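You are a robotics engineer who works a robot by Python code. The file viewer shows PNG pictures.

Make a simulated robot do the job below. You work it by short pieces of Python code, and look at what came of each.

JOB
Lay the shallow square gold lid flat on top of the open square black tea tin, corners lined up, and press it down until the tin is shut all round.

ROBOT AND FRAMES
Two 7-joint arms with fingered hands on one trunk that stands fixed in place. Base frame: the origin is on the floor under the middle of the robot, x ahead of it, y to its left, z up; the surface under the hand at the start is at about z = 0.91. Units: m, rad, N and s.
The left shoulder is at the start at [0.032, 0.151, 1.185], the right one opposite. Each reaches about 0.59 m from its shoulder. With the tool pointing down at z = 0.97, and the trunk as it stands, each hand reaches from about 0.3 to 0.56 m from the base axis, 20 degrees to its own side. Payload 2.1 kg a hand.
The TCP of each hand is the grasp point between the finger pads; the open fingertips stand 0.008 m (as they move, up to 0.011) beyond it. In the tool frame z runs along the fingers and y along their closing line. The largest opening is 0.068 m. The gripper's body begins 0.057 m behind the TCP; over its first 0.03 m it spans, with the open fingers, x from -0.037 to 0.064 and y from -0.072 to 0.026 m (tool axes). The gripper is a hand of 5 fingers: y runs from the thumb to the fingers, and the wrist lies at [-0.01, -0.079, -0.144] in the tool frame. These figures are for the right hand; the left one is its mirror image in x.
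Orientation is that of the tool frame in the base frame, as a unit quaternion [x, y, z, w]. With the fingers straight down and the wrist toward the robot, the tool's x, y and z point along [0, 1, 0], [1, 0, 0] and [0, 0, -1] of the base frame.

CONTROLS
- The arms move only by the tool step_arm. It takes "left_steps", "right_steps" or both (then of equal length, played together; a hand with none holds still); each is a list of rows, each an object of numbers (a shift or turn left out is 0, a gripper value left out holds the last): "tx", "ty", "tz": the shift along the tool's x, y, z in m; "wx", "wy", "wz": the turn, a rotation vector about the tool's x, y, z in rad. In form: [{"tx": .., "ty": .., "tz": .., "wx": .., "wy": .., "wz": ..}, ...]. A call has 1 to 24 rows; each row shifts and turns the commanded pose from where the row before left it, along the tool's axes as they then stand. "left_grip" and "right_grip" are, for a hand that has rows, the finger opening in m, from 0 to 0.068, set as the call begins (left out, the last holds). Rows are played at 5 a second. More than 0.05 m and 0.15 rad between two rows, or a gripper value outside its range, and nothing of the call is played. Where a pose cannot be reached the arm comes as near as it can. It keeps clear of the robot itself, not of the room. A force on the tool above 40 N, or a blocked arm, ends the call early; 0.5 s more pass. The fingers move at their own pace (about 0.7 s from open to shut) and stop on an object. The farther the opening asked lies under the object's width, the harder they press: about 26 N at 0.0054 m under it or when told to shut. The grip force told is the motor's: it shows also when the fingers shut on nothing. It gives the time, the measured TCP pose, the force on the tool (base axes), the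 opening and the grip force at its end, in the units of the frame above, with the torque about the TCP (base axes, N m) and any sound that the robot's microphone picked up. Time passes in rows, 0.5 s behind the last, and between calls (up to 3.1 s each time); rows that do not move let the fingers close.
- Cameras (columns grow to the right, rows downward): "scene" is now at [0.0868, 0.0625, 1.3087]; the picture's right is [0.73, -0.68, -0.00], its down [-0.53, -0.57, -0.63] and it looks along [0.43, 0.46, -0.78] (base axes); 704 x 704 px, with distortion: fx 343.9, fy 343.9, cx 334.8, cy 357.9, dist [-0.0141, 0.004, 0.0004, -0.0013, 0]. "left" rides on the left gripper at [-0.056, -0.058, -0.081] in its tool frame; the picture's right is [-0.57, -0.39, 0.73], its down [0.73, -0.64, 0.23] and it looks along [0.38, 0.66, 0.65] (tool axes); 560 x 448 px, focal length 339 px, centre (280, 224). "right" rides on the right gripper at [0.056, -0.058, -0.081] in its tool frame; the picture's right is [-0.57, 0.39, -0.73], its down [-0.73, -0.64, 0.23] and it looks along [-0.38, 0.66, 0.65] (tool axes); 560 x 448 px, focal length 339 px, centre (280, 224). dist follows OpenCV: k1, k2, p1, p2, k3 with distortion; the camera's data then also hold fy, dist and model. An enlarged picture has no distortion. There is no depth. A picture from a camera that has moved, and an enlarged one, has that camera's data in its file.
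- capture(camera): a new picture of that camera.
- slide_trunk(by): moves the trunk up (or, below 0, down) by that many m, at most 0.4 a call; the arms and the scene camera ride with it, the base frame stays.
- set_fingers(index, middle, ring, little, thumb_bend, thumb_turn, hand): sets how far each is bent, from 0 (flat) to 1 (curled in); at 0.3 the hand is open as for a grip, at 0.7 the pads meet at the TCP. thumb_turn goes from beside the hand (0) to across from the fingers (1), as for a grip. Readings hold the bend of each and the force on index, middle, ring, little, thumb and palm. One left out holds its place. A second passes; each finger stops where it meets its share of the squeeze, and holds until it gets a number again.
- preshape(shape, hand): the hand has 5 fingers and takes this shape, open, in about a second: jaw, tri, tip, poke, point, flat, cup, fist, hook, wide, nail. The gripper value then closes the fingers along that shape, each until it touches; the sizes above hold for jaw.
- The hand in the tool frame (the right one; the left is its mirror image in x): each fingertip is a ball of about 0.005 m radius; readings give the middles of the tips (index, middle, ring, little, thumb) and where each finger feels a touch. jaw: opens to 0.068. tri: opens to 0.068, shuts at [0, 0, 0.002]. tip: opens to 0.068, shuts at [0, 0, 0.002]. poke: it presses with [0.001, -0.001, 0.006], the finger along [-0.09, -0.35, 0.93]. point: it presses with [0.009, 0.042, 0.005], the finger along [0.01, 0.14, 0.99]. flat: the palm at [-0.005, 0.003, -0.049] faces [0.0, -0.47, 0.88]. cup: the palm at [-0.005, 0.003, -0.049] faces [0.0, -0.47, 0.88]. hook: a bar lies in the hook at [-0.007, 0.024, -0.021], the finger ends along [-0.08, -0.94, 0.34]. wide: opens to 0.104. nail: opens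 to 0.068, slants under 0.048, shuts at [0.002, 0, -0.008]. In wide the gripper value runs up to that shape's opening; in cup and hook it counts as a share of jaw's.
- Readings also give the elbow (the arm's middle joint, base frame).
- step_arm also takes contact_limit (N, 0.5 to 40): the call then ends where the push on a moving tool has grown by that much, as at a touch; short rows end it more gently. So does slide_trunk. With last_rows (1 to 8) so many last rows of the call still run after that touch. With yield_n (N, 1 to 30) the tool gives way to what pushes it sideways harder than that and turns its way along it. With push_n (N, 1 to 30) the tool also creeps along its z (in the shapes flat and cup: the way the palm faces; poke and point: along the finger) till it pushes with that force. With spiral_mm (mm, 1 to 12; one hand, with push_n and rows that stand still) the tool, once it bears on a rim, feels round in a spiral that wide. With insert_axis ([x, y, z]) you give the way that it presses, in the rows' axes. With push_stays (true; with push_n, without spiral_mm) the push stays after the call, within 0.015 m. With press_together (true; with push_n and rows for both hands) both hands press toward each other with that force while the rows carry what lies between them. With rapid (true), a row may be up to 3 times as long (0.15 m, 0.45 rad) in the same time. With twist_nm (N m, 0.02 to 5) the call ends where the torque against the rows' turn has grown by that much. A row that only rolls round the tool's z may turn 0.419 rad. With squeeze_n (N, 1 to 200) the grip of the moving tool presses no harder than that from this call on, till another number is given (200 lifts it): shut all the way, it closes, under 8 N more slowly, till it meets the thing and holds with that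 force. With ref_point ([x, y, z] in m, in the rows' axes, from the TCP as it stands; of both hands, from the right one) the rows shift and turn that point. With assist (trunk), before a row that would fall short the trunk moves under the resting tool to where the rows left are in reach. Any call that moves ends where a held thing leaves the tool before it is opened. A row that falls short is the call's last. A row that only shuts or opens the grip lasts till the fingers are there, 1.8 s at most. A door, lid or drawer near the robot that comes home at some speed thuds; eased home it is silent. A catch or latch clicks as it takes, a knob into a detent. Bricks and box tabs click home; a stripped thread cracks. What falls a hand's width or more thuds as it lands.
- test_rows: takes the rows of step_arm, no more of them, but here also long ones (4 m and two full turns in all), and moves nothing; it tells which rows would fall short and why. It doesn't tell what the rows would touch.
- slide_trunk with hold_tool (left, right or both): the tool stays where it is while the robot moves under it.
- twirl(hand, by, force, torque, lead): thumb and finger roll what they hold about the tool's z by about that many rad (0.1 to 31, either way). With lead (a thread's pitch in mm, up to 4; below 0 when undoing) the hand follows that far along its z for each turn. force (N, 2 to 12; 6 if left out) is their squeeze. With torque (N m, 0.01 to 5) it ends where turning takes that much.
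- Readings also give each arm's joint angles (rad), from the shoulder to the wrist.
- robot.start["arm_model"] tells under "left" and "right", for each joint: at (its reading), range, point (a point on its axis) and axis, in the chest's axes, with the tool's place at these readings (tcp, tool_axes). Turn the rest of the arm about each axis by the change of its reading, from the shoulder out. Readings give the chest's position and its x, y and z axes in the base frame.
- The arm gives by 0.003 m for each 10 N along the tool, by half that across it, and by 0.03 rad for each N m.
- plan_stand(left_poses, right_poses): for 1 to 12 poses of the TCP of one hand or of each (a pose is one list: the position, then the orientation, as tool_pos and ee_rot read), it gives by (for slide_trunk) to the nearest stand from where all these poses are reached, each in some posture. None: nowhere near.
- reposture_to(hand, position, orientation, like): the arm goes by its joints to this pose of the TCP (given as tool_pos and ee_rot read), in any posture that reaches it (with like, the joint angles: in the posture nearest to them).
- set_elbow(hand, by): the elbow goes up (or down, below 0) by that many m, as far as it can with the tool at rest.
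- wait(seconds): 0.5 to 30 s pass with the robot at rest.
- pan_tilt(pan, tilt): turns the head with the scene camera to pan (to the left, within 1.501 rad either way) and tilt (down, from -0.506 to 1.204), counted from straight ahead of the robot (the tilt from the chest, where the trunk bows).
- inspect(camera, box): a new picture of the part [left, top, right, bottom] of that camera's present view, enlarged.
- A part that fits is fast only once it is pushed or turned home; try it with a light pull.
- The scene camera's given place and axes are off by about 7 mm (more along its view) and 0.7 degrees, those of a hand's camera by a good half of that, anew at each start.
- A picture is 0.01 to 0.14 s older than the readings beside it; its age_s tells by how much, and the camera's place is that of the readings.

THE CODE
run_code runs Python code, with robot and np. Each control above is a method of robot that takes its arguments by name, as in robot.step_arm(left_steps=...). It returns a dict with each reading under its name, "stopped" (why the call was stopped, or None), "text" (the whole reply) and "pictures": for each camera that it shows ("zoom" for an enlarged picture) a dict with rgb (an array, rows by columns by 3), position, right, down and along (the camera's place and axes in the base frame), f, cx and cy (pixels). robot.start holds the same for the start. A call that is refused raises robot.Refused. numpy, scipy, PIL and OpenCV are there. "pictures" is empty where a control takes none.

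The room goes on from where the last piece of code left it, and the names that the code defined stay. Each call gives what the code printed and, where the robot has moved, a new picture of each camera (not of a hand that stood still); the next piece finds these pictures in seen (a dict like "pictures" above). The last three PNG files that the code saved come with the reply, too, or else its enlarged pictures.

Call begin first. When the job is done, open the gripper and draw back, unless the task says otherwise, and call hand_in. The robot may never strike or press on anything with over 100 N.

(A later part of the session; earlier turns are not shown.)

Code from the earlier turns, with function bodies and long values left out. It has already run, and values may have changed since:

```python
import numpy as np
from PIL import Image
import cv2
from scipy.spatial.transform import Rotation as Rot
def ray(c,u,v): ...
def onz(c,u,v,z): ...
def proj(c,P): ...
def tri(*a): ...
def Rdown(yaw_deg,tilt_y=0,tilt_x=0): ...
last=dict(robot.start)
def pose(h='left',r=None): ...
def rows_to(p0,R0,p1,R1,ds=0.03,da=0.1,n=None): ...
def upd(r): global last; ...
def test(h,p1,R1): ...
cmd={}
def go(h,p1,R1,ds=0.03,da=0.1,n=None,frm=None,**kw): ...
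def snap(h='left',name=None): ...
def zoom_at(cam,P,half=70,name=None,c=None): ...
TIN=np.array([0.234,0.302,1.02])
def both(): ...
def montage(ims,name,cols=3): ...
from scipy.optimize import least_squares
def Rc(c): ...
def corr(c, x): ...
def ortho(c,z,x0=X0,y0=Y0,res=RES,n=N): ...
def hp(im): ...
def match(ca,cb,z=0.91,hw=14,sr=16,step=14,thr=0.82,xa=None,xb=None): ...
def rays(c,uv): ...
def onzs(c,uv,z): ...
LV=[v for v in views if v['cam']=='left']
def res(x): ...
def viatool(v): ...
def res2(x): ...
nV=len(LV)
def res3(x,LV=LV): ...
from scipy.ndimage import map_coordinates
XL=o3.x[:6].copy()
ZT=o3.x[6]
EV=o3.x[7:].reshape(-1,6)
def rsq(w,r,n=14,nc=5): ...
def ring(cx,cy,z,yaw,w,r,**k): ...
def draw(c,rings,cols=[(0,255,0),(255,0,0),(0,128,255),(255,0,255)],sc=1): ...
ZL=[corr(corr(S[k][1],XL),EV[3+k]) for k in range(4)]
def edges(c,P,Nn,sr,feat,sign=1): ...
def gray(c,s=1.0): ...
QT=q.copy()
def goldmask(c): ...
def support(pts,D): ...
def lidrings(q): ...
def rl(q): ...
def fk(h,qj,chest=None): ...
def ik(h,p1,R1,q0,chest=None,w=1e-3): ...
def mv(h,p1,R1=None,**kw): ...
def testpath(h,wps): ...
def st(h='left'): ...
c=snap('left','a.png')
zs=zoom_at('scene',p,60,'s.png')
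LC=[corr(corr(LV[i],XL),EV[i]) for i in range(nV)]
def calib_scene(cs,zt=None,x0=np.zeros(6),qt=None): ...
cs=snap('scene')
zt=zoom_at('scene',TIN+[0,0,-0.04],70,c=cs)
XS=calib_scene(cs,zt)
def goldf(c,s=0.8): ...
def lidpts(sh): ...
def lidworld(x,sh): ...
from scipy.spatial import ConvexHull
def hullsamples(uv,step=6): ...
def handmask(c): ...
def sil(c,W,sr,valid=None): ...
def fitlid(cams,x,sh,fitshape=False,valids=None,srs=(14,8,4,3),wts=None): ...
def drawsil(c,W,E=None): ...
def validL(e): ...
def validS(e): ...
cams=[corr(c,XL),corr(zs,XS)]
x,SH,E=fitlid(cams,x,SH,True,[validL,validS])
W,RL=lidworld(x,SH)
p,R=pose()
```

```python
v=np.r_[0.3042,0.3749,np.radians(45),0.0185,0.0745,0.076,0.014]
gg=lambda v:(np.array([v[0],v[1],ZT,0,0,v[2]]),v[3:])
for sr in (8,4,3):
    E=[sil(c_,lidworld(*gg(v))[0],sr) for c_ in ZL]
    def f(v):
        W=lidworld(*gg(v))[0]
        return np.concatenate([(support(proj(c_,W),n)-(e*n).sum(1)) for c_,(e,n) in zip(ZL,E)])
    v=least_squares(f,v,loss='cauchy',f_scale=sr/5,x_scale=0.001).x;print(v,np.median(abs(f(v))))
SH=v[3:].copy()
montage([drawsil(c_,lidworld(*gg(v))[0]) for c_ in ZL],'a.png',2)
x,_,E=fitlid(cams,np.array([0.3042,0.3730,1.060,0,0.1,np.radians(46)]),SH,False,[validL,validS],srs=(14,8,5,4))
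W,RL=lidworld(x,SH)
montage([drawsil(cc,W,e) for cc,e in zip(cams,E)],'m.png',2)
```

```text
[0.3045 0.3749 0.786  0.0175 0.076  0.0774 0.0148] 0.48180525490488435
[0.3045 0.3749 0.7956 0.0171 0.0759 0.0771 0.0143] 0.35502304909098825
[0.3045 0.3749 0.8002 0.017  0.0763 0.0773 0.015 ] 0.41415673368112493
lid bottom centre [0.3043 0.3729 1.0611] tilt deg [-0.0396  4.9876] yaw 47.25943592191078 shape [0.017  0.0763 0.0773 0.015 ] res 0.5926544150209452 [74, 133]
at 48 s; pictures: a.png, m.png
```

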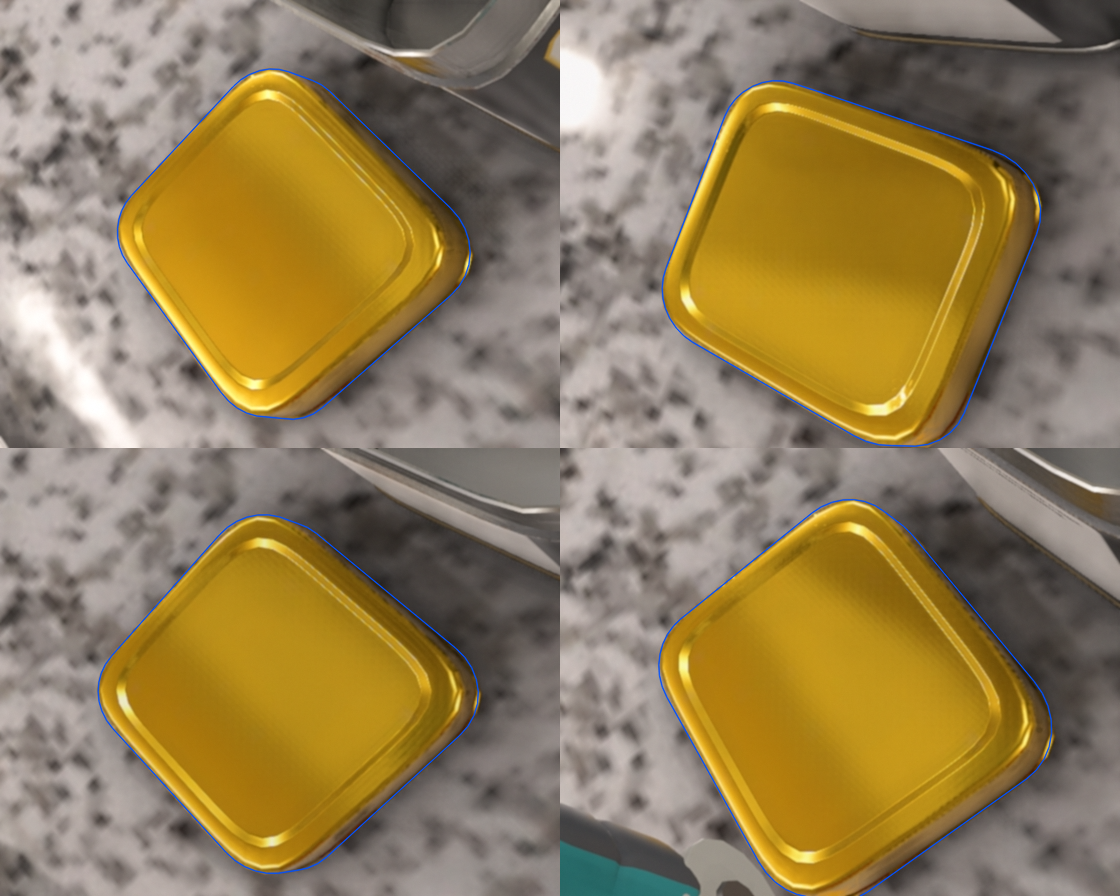

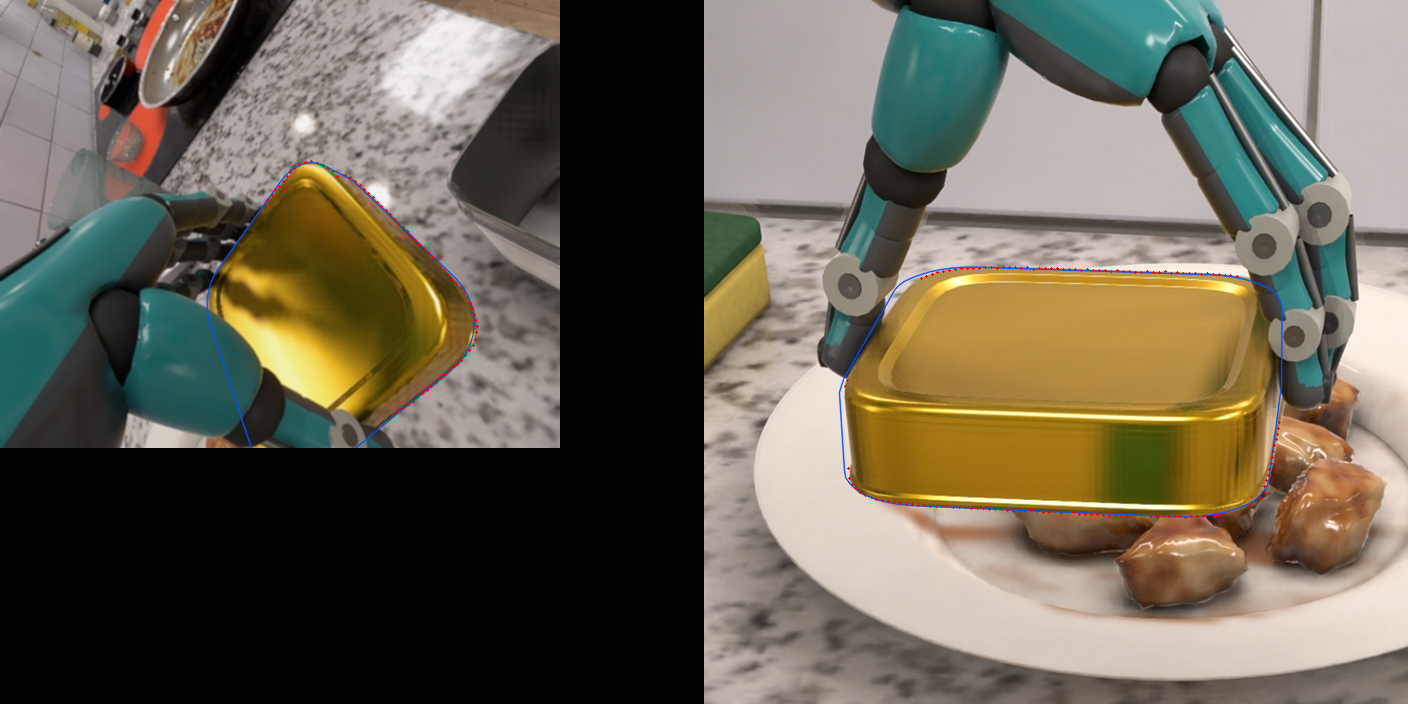

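```python
def sil(c,W,sr,valid=None):
    uv,nn=hullsamples(proj(c,W));im=c['rgb'].astype(np.float32)
    F=cv2.GaussianBlur(im[...,1]*0.7+im[...,0]*0.3-im[...,2],(0,0),0.7)
    t=np.arange(-sr,sr+.01,0.25)
    pts=uv[:,None]+nn[:,None]*t[None,:,None]
    pr=map_coordinates(F,[pts[...,1],pts[...,0]],order=1,mode='nearest');g=-np.gradient(pr,axis=1)*4
    Hh,Ww=F.shape;e=[];n=[]
    for i in range(len(uv)):
        gi=g[i];pk=[k for k in range(1,len(t)-1) if gi[k]>=gi[k-1] and gi[k]>gi[k+1] and gi[k]>max(3.5,0.3*gi.max()) and pr[i,min(k+14,len(t)-1)]<max(30,0.5*pr[i,k])]
        if not pk: continue
        q=pts[i,pk[-1]]
        if 3<q[0]<Ww-4 and 3<q[1]<Hh-4: e.append(q);n.append(nn[i])
    e=np.array(e).reshape(-1,2);n=np.array(n).reshape(-1,2)
    ok=valid(e) if valid else np.ones(len(e),bool)
    return e[ok],n[ok]
def validS(e): return ~((e[:,0]<185)&(e[:,1]<375)&(e[:,1]>290))&~((e[:,0]>535)&(e[:,1]<420))
v=np.r_[0.3045,0.3749,np.radians(45.5),0.0175,0.075,0.0765,0.015,x,np.zeros(3)]
def parts(v):
    sh=v[3:7];W0=lidworld(np.array([v[0],v[1],ZT,0,0,v[2]]),sh)[0];W1=lidworld(v[7:13],sh)[0]
    return [W0]*4+[W1+v[13:16],W1]
allc=ZL+cams;va=[None]*4+[validL,validS]
for sr in (10,8,6,5):
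    E=[sil(c_,W,sr,a) for c_,W,a in zip(allc,parts(v),va)]
    def f(v):
        return np.r_[np.concatenate([(support(proj(c_,W),n)-(e*n).sum(1)) for c_,W,(e,n) in zip(allc,parts(v),E)]),v[13:16]/0.0004]
    v=least_squares(f,v,loss='soft_l1',f_scale=sr/6,x_scale=0.001).x;print(v[:7],v[7:10],np.degrees(v[10:13]),v[13:]*1000,np.median(abs(f(v))))
SH=v[3:7].copy();x=v[7:13].copy()
montage([drawsil(cc,W,e) for cc,W,e in list(zip(allc,parts(v),E))[2:]],'m.png',2)
```

```text
[0.3044 0.375  0.8    0.0173 0.0756 0.077  0.0142] [0.3057 0.3726 1.0607] [-0.8485  4.9967 46.0629] [-0.8692  0.0145 -1.2289] 0.5665088638461242
[0.3044 0.375  0.8013 0.0173 0.0759 0.0772 0.0146] [0.3055 0.3725 1.0609] [-0.8707  4.987  46.1699] [-0.9093  0.2083 -0.9675] 0.6292328658412316
[0.3044 0.3749 0.8022 0.0173 0.0759 0.0772 0.0147] [0.3056 0.3725 1.0609] [-1.0112  5.0335 46.0685] [-0.9032  0.0993 -1.0961] 0.6567298410118809
[0.3044 0.375  0.8028 0.0173 0.076  0.0772 0.0148] [0.3055 0.3725 1.0608] [-0.7238  5.1488 46.1379] [-0.9087  0.1074 -1.0231] 0.6521239164969188
at 48 s; pictures: m.png
```

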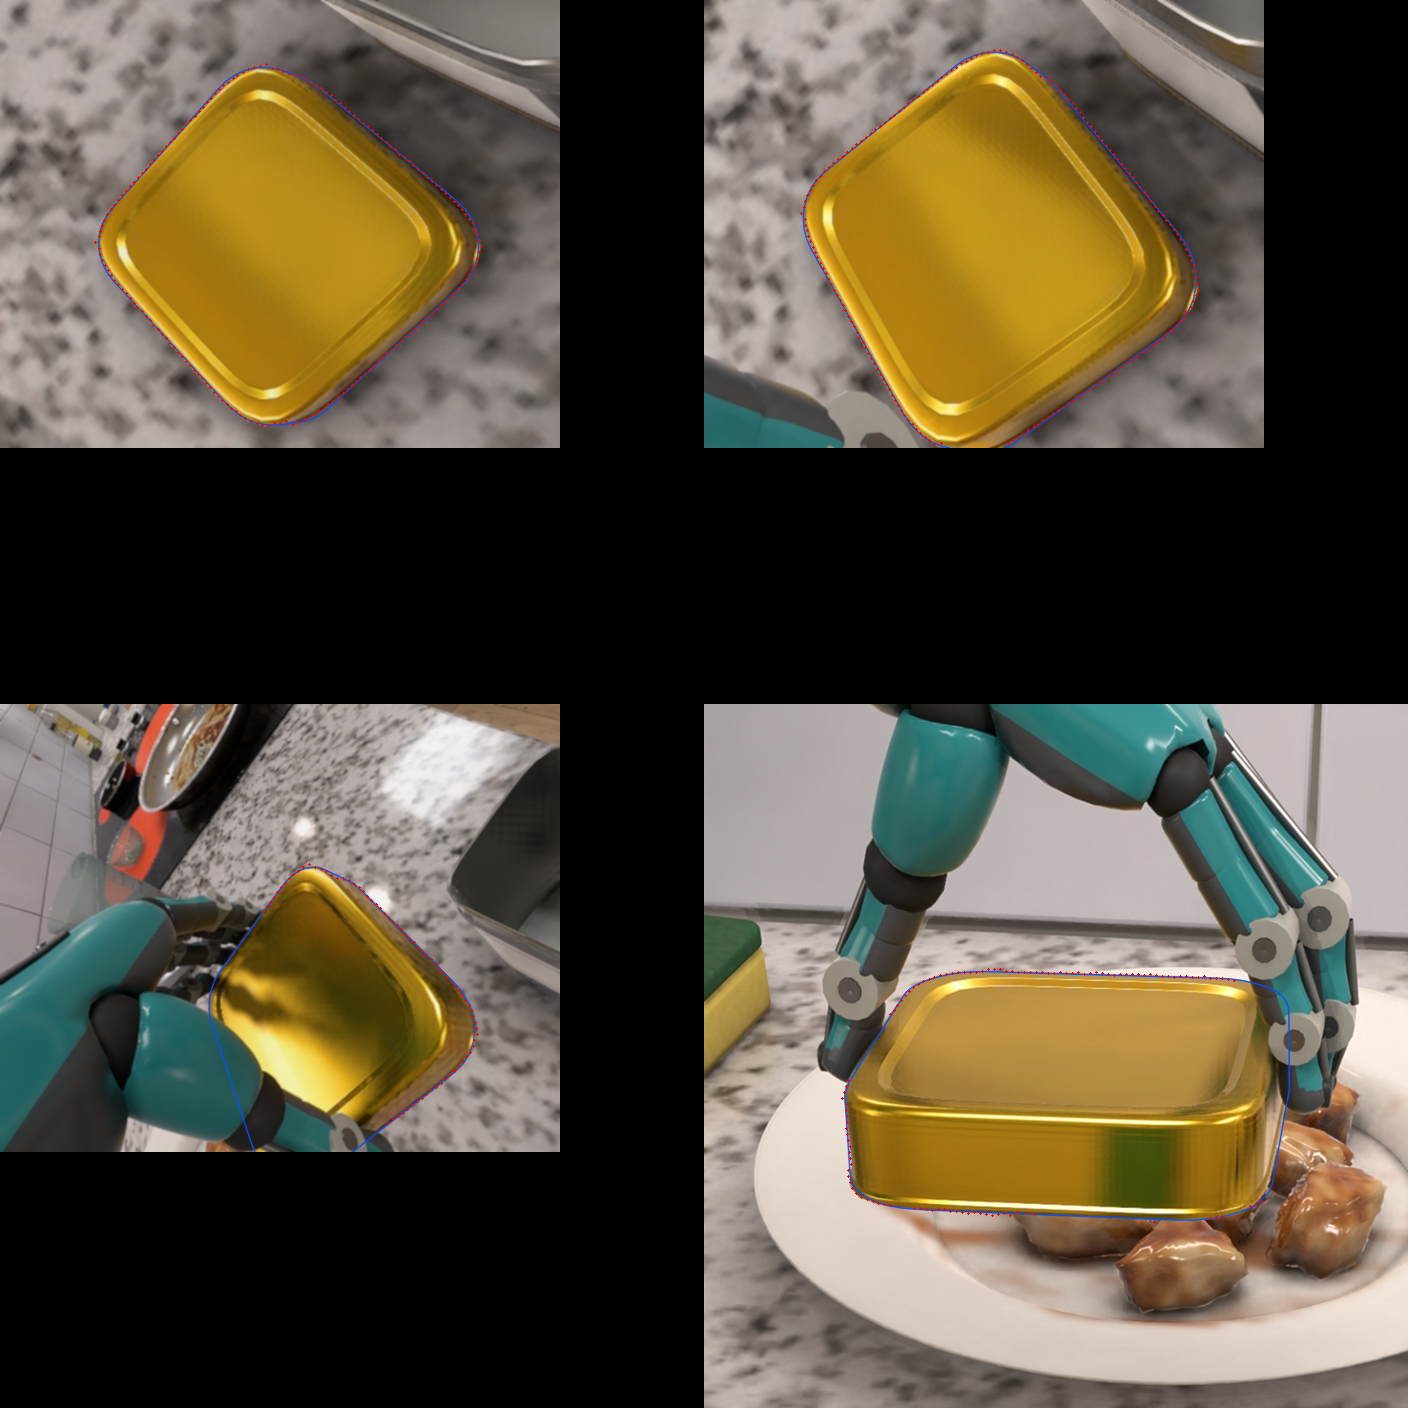

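```python
x[:3]=[0.305,0.3727,1.0607];x[3]=np.radians(-0.5);x[5]=np.radians(46.3)
def set_inhand(x):
    global TL,RLt
    p,R=cmd['left'];RL=lidworld(x,SH)[1]
    TL=R.T@(x[:3]-p);RLt=R.T@RL
set_inhand(x)
def tool_for(pl,yaw,tx=0,ty=0):
    RL=Rot.from_rotvec([0,0,yaw]).as_matrix()@Rot.from_rotvec([tx,ty,0]).as_matrix()
    R=RL@RLt.T;return np.array(pl)-R@TL,R
p1,R1=tool_for([QT[0],QT[1],1.055],QT[3]);p2,R2=tool_for([QT[0],QT[1],1.034],QT[3]);p3,_=tool_for([QT[0],QT[1],1.0],QT[3])
print(p1,R1)
print(testpath('left',[(p1,R1),(p2,R2),(p3,R2)]))
mv('left',p1,R1,ds=0.012);st()
mv('left',p2,R2,ds=0.006);st();print(last['left_touch'])
def look():
    global c,cs,zs,zl
    c=snap('left');cs=snap('scene')
    zs=zoom_at('scene',[QT[0],QT[1],1.025],59,c=cs)
    Image.fromarray(zs['rgb']).save('s.png')
    Image.fromarray(cv2.resize(c['rgb'],None,fx=2,fy=2,interpolation=cv2.INTER_CUBIC)).save('a.png')
look()
```

```text
[0.2322 0.3062 1.0643] [[ 0.5507  0.8345 -0.0173]
 [ 0.8345 -0.5509 -0.0067]
 [-0.0151 -0.0107 -0.9998]]
every row is in reach
left fingertips at the last pose, as now bent (base frame): [[0.266, 0.28, 1.009], [0.273, 0.289, 1.007], [0.279, 0.298, 1.01], [0.277, 0.31, 1.019], [0.197, 0.332, 1.01]]
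left at [0.2346 0.3055 1.0651] err mm [ 2.3531 -0.6882  0.7882] rot err deg [-0.415   0.0119  0.2495] F [-0.3, 0.3, 0.3] elbow [0.0282, 0.3658, 1.0672]
w 0.0747 gf 12.2 ff [8.3, 4.2, 2.1, 0.8, 14.0, 0.0] F [-0.3, 0.3, 0.3] T [-0.01, 0.01, 0.02] q [-0.372, 1.25, 1.204, 2.04, 1.84, -1.733, -0.237] snd []
left at [0.2347 0.3067 1.0433] err mm [ 2.4531  0.5118 -0.0118] rot err deg [-0.3685  0.167   0.2486] F [0.2, 0.0, -0.3] elbow [0.0196, 0.3602, 1.0587]
w 0.0748 gf 12.4 ff [8.3, 4.3, 1.7, 0.0, 14.0, 0.1] F [0.2, 0.0, -0.3] T [-0.02, 0.0, 0.01] q [-0.393, 1.18, 1.166, 2.079, 1.791, -1.7, -0.276] snd []
[[-0.0048, 0.0403, -0.0039], [0.007, 0.0399, 0.0008], [0.0169, 0.0395, -0.0019], None, [-0.0003, -0.0411, -0.0032]]
at 52 s; pictures: scene, left, s.png, a.png
```

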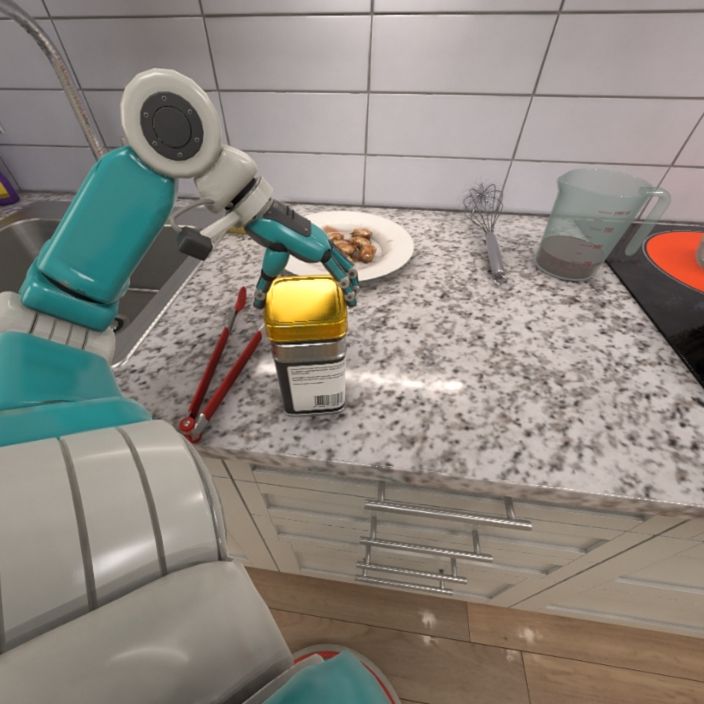

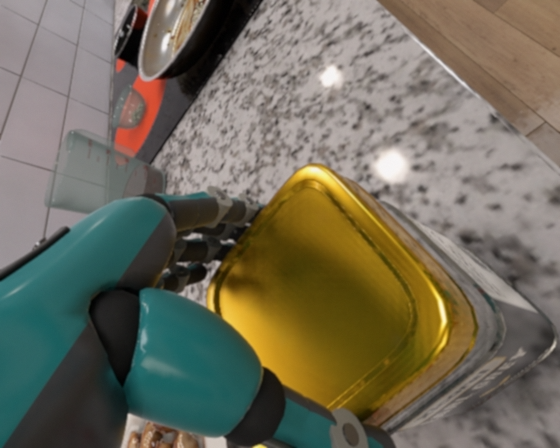

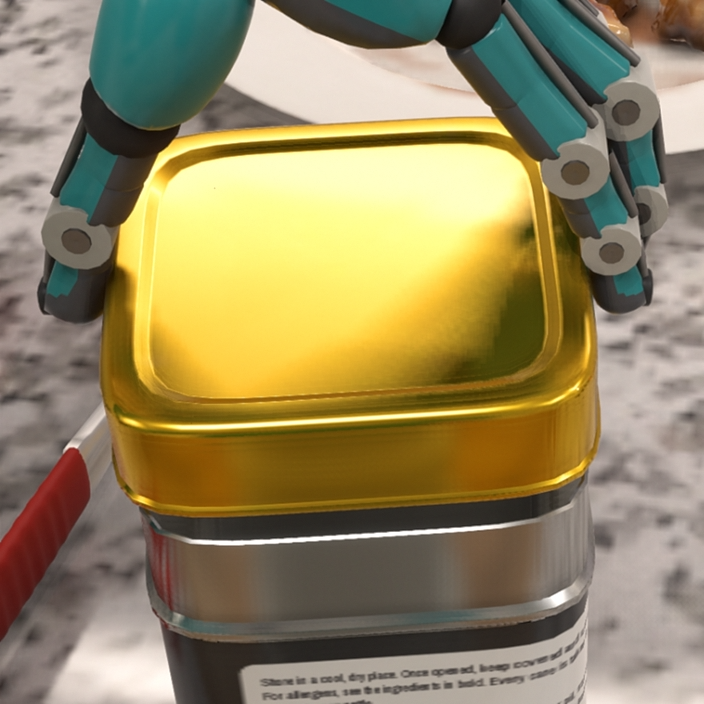

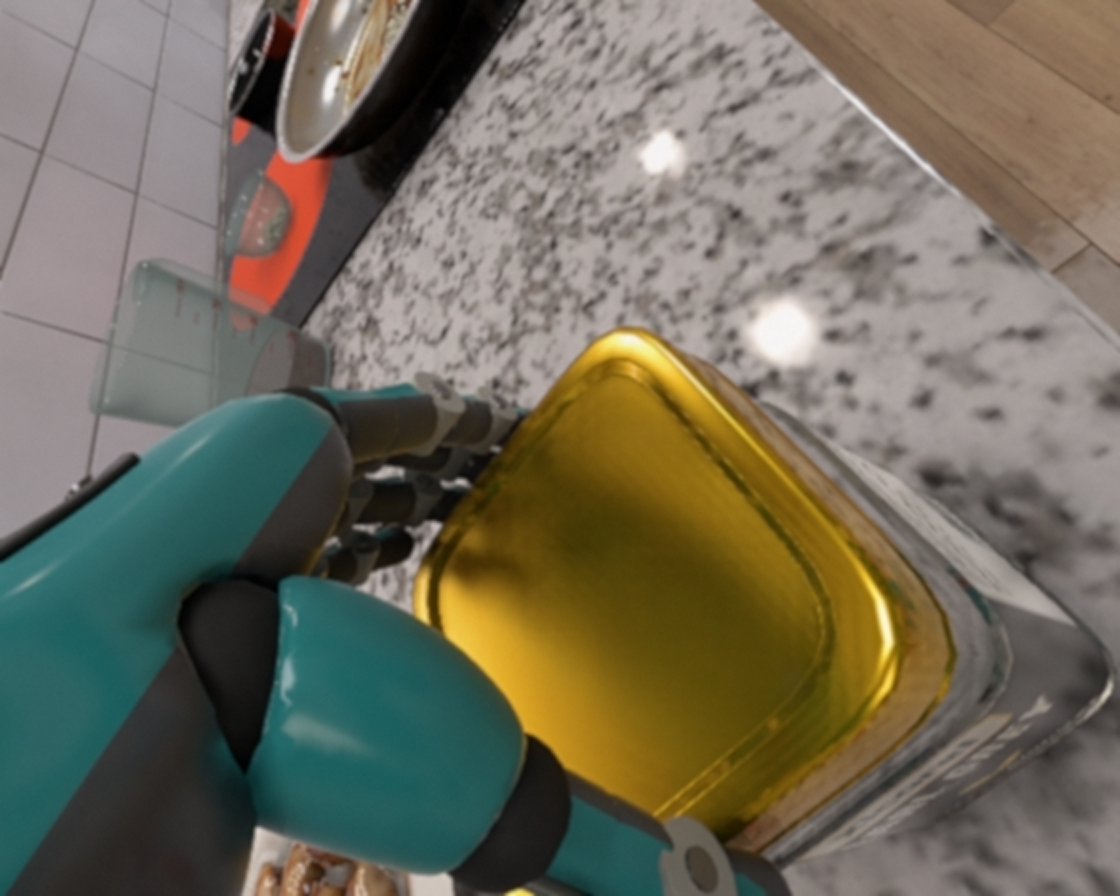

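```python
def calib_view(cv,x0,refs=(0,1,3,4,5),ps=(0.001,0.003)):
    Pw=[];uv=[]
    for i in refs:
        m=match(LC[i],cv,z=ZT,sr=8,thr=0.75,xb=x0)
        if len(m): Pw.append(onzs(LC[i],m[:,:2],ZT));uv.append(m[:,2:])
    Pw=np.vstack(Pw);uv=np.vstack(uv)
    f0=lambda x:(proj(corr(cv,x),Pw)-uv).ravel()
    x=least_squares(lambda x:np.r_[f0(x),(x-x0)[:3]/ps[0]*0.5,(x-x0)[3:]/ps[1]*0.5],x0,loss='cauchy',f_scale=0.4,x_scale=0.001).x
    print('n',len(Pw),'delta',(x-x0)[:3]*1000,np.degrees((x-x0)[3:]),np.median(abs(f0(x))))
    return x
xs=calib_view(cs,XS);xl=calib_view(c,XL)
def validS(e): return ~((e[:,0]<175)&(e[:,1]<330)&(e[:,1]>120))&~((e[:,0]>490)&(e[:,1]<320))
cams=[corr(c,xl),corr(zs,xs)]
x0=np.array([QT[0]+0.002,QT[1],1.034,0,0,QT[3]])
x,_,E=fitlid(cams,x0,SH,False,[validL,validS],srs=(14,10,8,6))
x2,sh2,E=fitlid(cams,x,SH,True,[validL,validS],srs=(8,6))
e1=np.array([np.cos(QT[3]),np.sin(QT[3])]);e2=np.array([-e1[1],e1[0]])
for xx in (x,x2): print('offset along e1 (away), e2 (left) mm',(xx[:2]-QT[:2])@e1*1000,(xx[:2]-QT[:2])@e2*1000,'dyaw',np.degrees(xx[5]-QT[3]))
W,RL=lidworld(x,SH)
ims=[]
for cc,e in zip(cams,E):
    d=dict(cc);d['rgb']=drawsil(cc,W,e);ims.append(draw(d,[ring(*QT)[0]]))
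montage(ims,'m.png',2)
```

```text
n 1764 delta [0.0081 0.1271 0.183 ] [ 0.0111  0.01   -0.0103] 0.03802464866100763
n 732 delta [-1.2421  0.8664  0.2629] [ 0.0898  0.0723 -0.0059] 0.03801040649013032
lid bottom centre [0.2348 0.3061 1.0321] tilt deg [-0.5372 -2.5668] yaw 58.01402583997616 shape [0.0173 0.076  0.0772 0.0148] res 0.6087886942721497 [75, 183]
lid bottom centre [0.2341 0.3061 1.0308] tilt deg [ 1.0318 -0.8249] yaw 59.42657602470952 shape [0.02   0.0745 0.0759 0.0134] res 0.6508581254825145 [75, 185]
offset along e1 (away), e2 (left) mm 0.8279720835878238 -0.030350177252968662 dyaw 0.1735733802611337
offset along e1 (away), e2 (left) mm 0.41532340327610706 0.5749877052981835 dyaw 1.5861235649944878
at 52 s; pictures: m.png
```

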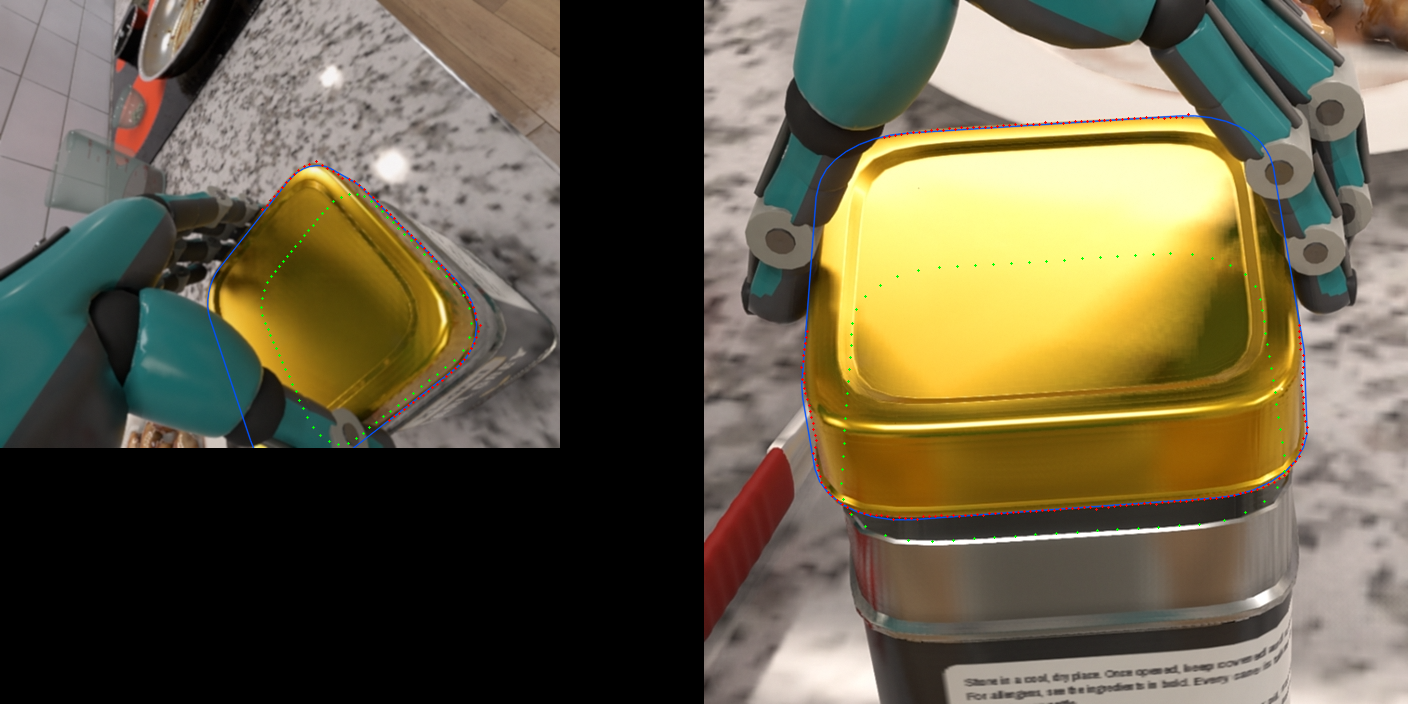

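```python
camsA=allc[4:];camsB=cams
vA=lambda e: ~((e[:,0]<185)&(e[:,1]<375)&(e[:,1]>290))&~((e[:,0]>535)&(e[:,1]<420))
AC=ZL+camsA+camsB;VA=[None]*4+[validL,vA,validL,validS]
v=np.r_[0.3044,0.375,np.radians(45.9),ZT, 0.018,0.075,0.0765,0.014, 0.3055,0.3725,1.0608,0,0.087,np.radians(46.1), x, np.zeros(3), 0.8,0.8,0.0]
def parts(v):
    sh=v[4:8];W0=lidworld(np.array([v[0],v[1],v[3],0,0,v[2]]),sh)[0];W1=lidworld(v[8:14],sh)[0];W2=lidworld(v[14:20],sh)[0]
    return [W0]*4+[W1+v[20:23],W1,W2,W2]
for sr in (10,8,7,7):
    E=[sil(c_,W,sr,a) for c_,W,a in zip(AC,parts(v),VA)]
    def f(v):
        b=[v[23]]*4+[v[24],v[25],v[24],v[25]]
        return np.r_[np.concatenate([(support(proj(c_,W),n)+bb-(e*n).sum(1)) for c_,W,(e,n),bb in zip(AC,parts(v),E,b)]),v[20:23]/0.0006,(v[3]-ZT)/0.0003,(v[23]-v[24])*3,v[25]*3]
    v=least_squares(f,v,loss='soft_l1',f_scale=0.8,x_scale=0.001).x
    print(v[3:8],v[14:17],np.degrees(v[17:20]),'A',np.degrees(v[11:14]),v[20:23]*1000,v[23:],np.median(abs(f(v))))
xx=v[14:20];print('offset along e1 (away), e2 (left) mm',(xx[:2]-QT[:2])@e1*1000,(xx[:2]-QT[:2])@e2*1000,'dyaw',np.degrees(xx[5]-QT[3]))
montage([drawsil(cc,W,e) for cc,W,e in list(zip(AC,parts(v),E))[4:]],'m.png',2)
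```

```text
[0.9114 0.0178 0.0754 0.0769 0.0145] [0.2349 0.3062 1.0318] [-0.5441 -2.5804 58.0273] A [-0.0171  4.9882 46.103 ] [-0.7375 -0.0088 -0.9421] [ 0.8  0.8 -0. ] 0.6633627461311562
[0.9113 0.018  0.0753 0.0766 0.0142] [0.2348 0.3063 1.0317] [-0.0868 -2.5087 58.4482] A [-0.6463  5.6251 45.8941] [-0.6972  0.4542 -1.7165] [ 0.8202  0.8107 -0.0189] 0.6529017566506354
[0.911  0.018  0.0749 0.076  0.0134] [0.2346 0.3064 1.0317] [ 0.0441 -2.6268 59.0283] A [-0.85    5.7338 46.2199] [ 0.1718  1.3211 -2.7661] [0.6981 1.4622 0.2744] 0.60979838325759
[0.9108 0.0184 0.075  0.0758 0.0136] [0.2343 0.3064 1.0314] [ 0.7008 -2.3364 59.4412] A [-1.1243  5.669  45.7206] [-0.2815  0.5814 -2.7711] [0.9696 1.6132 0.2416] 0.5411952686818893
offset along e1 (away), e2 (left) mm 0.7941003398497448 0.5499628810745963 dyaw 1.6007320344700078
at 52 s; pictures: m.png
```

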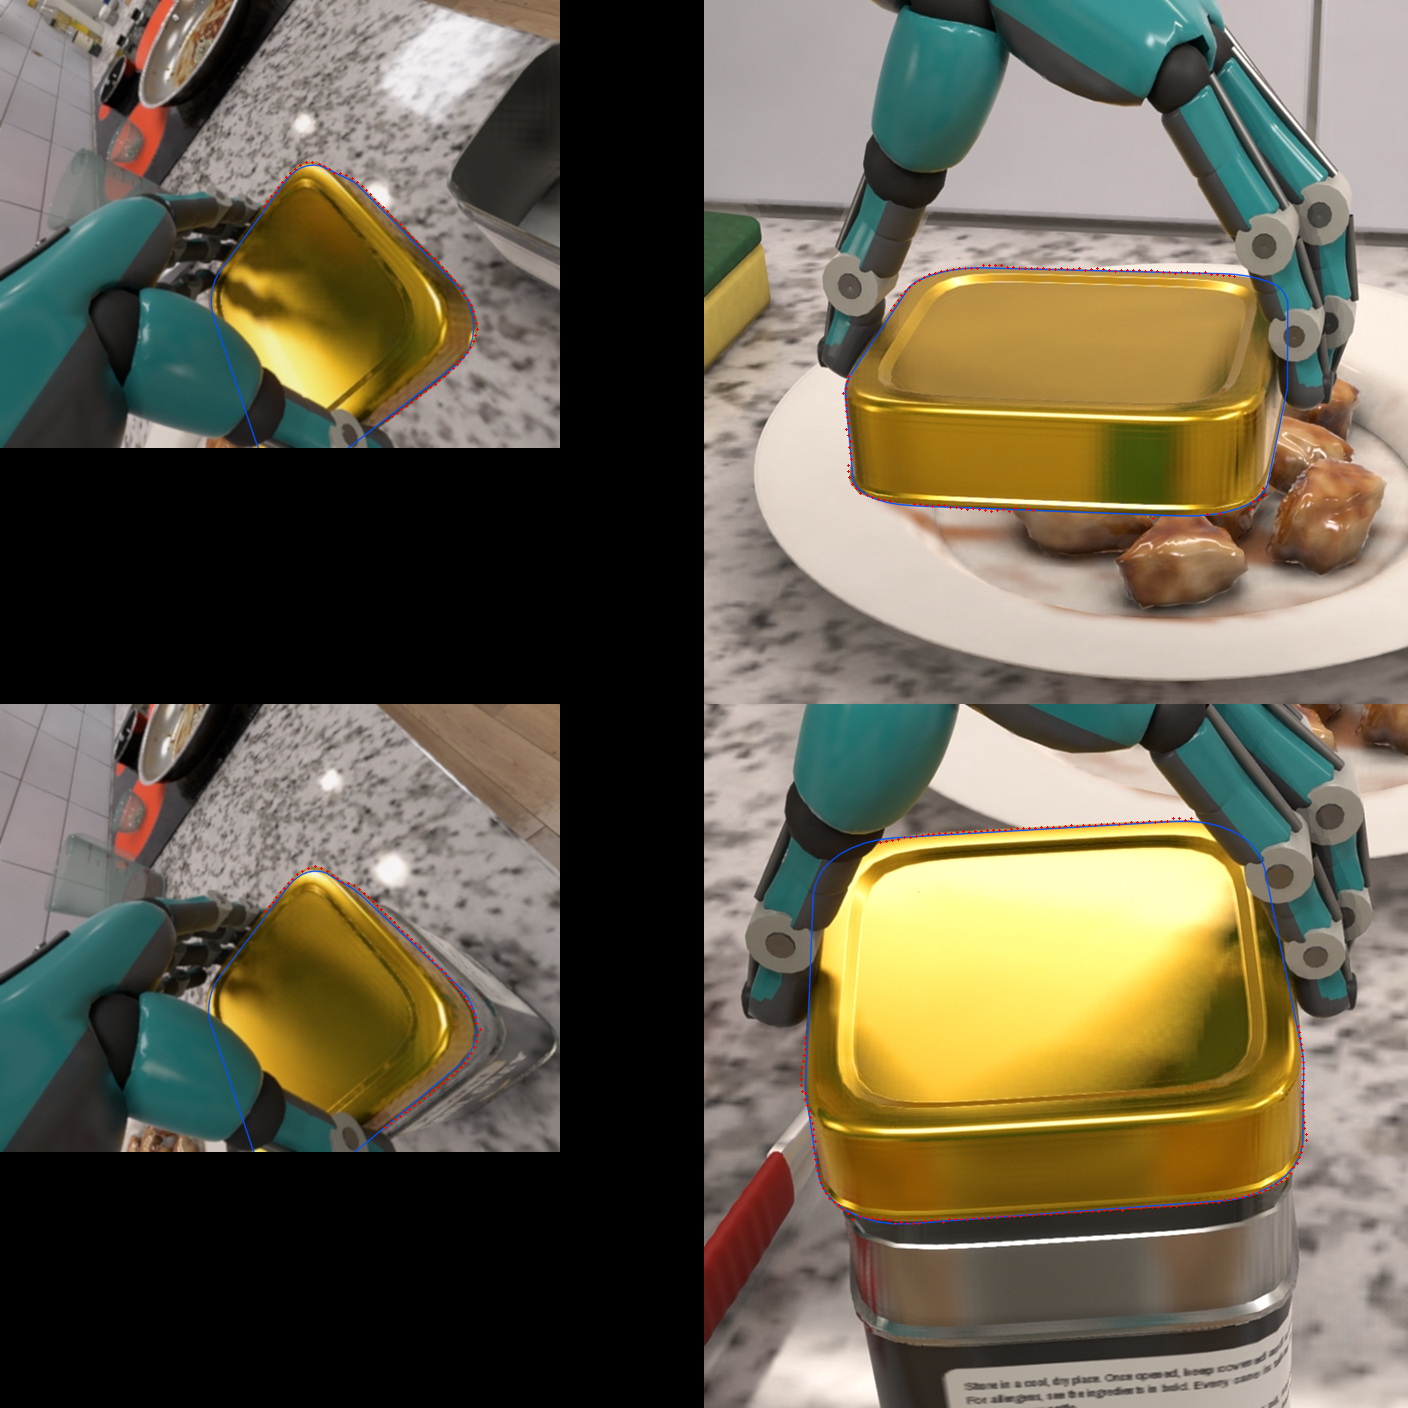

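```python
SH=np.array([0.0182,0.0749,0.076,0.0137])
x=np.array([0.2346,0.3063,1.0316,np.radians(0.1),np.radians(-2.1),np.radians(58.7)])
set_inhand(x)
p2,R2=tool_for([QT[0],QT[1],1.027],QT[3])
mv('left',p2,R2,n=4);st();print(last['left_touch'])
look()
def measure(x0):
    global xs,xl,cams
    xs=calib_view(cs,XS);xl=calib_view(c,XL)
    cams=[corr(c,xl),corr(zs,xs)]
    v=np.array(x0)
    for sr in (12,8,7,7):
        W=lidworld(v,SH)[0];E=[sil(c_,W,sr,a) for c_,a in zip(cams,[validL,validS])]
        f=lambda v:np.concatenate([(support(proj(c_,lidworld(v,SH)[0]),n)+b-(e*n).sum(1)) for c_,(e,n),b in zip(cams,E,(1.3,0.25))])
        v=least_squares(f,v,loss='soft_l1',f_scale=0.8,x_scale=0.001).x
        print('z',v[2].round(4),'e1,e2 mm',((v[:2]-QT[:2])@e1*1000).round(2),((v[:2]-QT[:2])@e2*1000).round(2),'tilt',np.degrees(v[3:5]),'dyaw',np.degrees(v[5]-QT[3]).round(2),np.median(abs(f(v))).round(2))
    W=lidworld(v,SH)[0];ims=[]
    for cc,e in zip(cams,E):
        d=dict(cc);d['rgb']=drawsil(cc,W,e);ims.append(draw(d,[ring(*QT)[0]]))
    montage(ims,'m.png',2)
    return v
def validS(e): return ~((e[:,0]<175)&(e[:,1]<350)&(e[:,1]>120))&~((e[:,0]>490)&(e[:,1]<345))
x=measure([QT[0],QT[1],1.027,0,0,QT[3]])
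```

```text
left at [0.2341 0.3052 1.0392] err mm [ 1.8876 -0.5548  0.4512] rot err deg [-0.0051  0.1771 -0.0106] F [-1.0, -0.2, 0.1] elbow [0.0176, 0.3611, 1.0538]
w 0.0751 gf 12.3 ff [7.9, 4.0, 1.7, 0.0, 13.6, 0.1] F [-1.0, -0.2, 0.1] T [-0.03, 0.01, -0.03] q [-0.396, 1.18, 1.145, 2.059, 1.812, -1.695, -0.288] snd []
[[-0.004, 0.0403, -0.0032], [0.0068, 0.0397, 0.0015], [0.0169, 0.0406, -0.0017], None, [-0.0011, -0.0408, -0.0047]]
n 1755 delta [0.0347 0.15   0.1919] [ 0.0132  0.0089 -0.0104] 0.03661930559925963
n 723 delta [-0.1443  0.3386 -0.7379] [ 0.0567 -0.0067  0.0061] 0.04458271169946215
z 1.0276 e1,e2 mm -0.92 -0.01 tilt [ 0.9275 -0.4998] dyaw 0.48 0.86
z 1.0277 e1,e2 mm -1.03 0.2 tilt [ 1.3741 -0.7649] dyaw 1.02 0.74
z 1.0278 e1,e2 mm -1.12 0.36 tilt [ 1.5593 -0.7016] dyaw 1.47 0.79
z 1.0279 e1,e2 mm -1.28 0.59 tilt [ 2.2625 -0.5136] dyaw 1.86 0.9
at 53 s; pictures: scene, left, s.png, a.png, m.png
```

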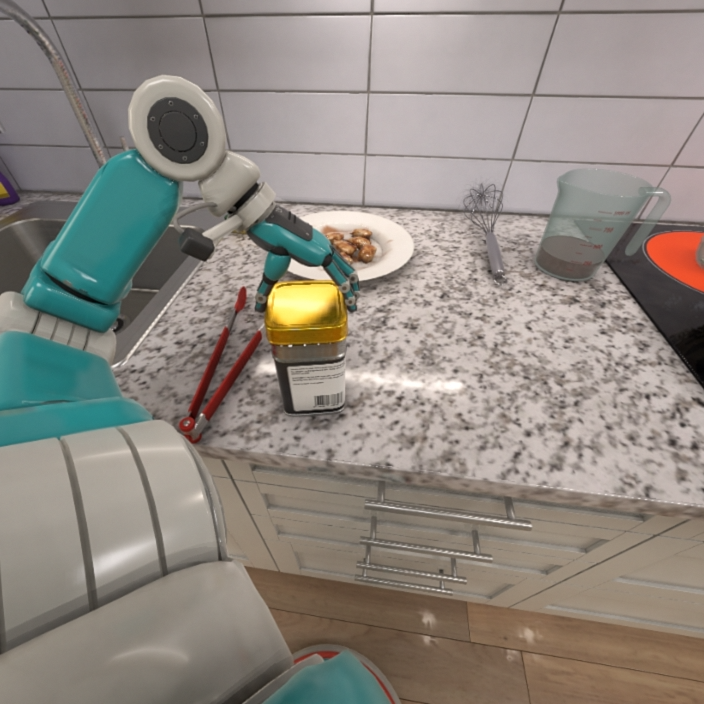

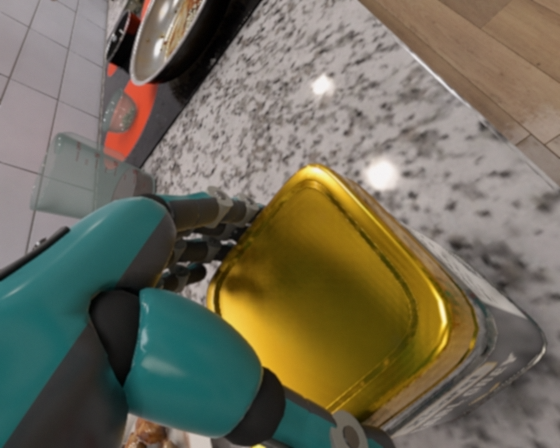

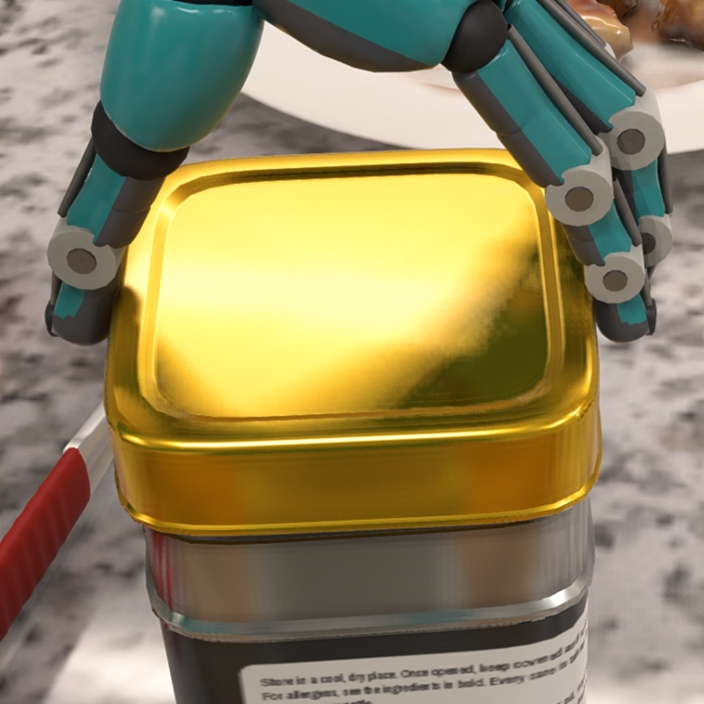

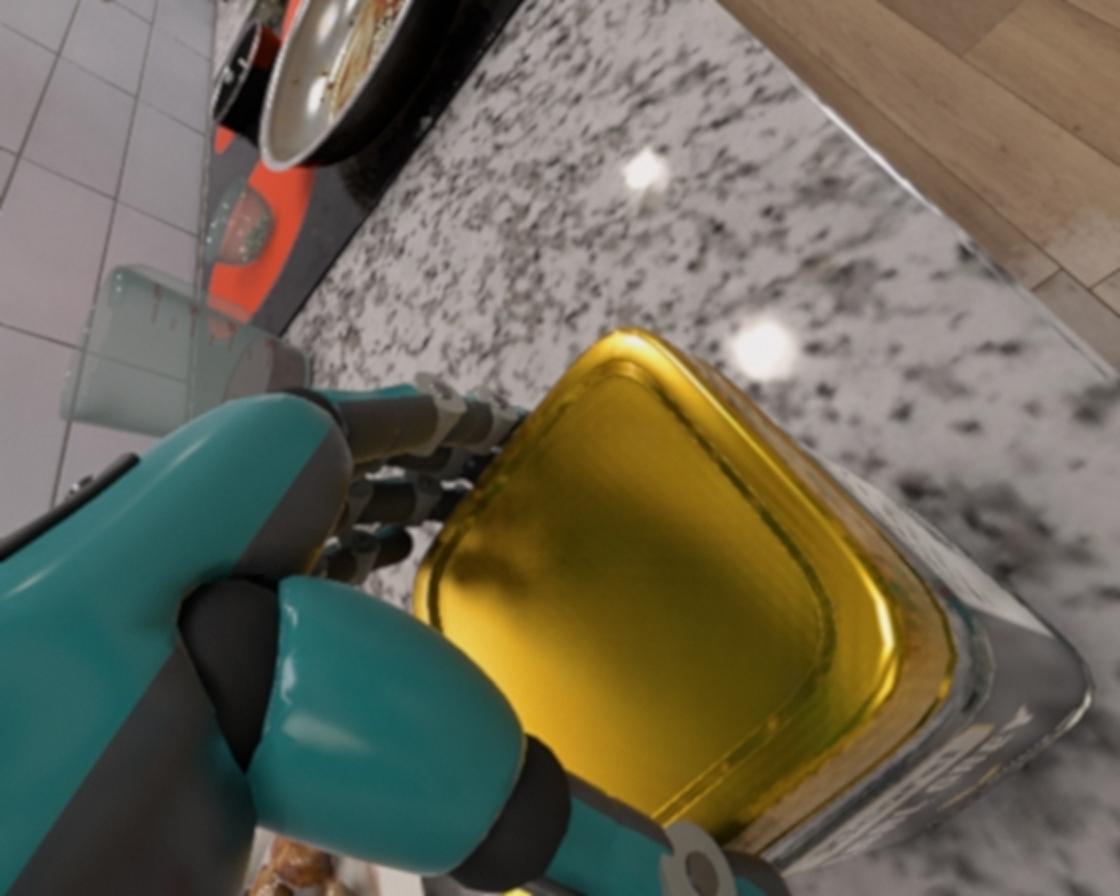

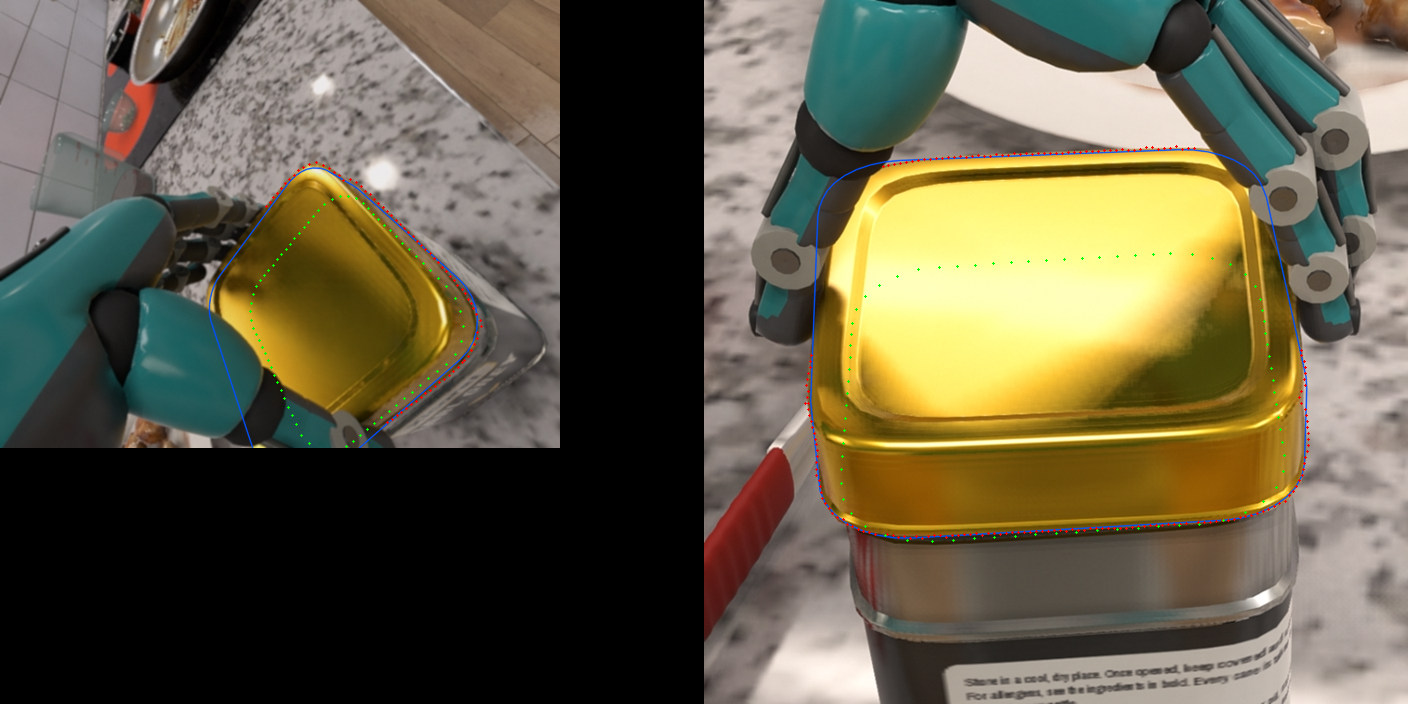

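```python
p0,R0=cmd['left']
p1=p0+np.r_[e1*0.0004,0]
mv('left',p1+[0,0,-0.001],n=1)
pt=p1+[0,0,-0.014]
r=mv('left',pt,ds=0.001,contact_limit=3);st();print(last['left_touch'])
print(r['text'][-400:])
look()
```

```text
left at [0.234  0.305  1.0368] err mm [ 1.5747 -1.0934 -0.9488] rot err deg [-0.0051  0.1771 -0.0106] F [-0.6, 0.9, 0.3] elbow [0.0186, 0.3628, 1.0553]
STOPPED stopped in row 7 (left hand): the force on the tool changed by as much as was asked; the commanded pose now lies on the row's line, as far along as the tool got
left at [0.2331 0.3064 1.0341] err mm [0.6747 0.3066 9.3512] rot err deg [-0.0051  0.1771 -0.0106] F [-0.6, -0.2, 0.6] elbow [0.0175, 0.3603, 1.0502]
w 0.075 gf 11.7 ff [8.0, 3.7, 2.7, 0.1, 14.3, 0.0] F [-0.6, -0.2, 0.6] T [0.01, -0.01, -0.02] q [-0.401, 1.162, 1.136, 2.066, 1.799, -1.689, -0.298] snd []
[[-0.0039, 0.0399, -0.0045], [0.0069, 0.0397, 0.001], [0.0169, 0.0394, -0.0034], None, [-0.0001, -0.0419, -0.0041]]
ut the tool's z of: [2.793, -1.571]
trunk travel left (down, up): [-0.354, 0.549]
chest position: [0.0217, 0.0027, 1.1155]
chest axes: [[0.9964, -0.0002, -0.085], [0.0, 1.0, -0.0024], [0.085, 0.0024, 0.9964]]
head pan, tilt: [0.918, 0.801]
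stopped in row 7 (left hand): the force on the tool changed by as much as was asked; the commanded pose now lies on the row's line, as far along as the tool got
at 56 s; pictures: scene, left, s.png, a.png
```

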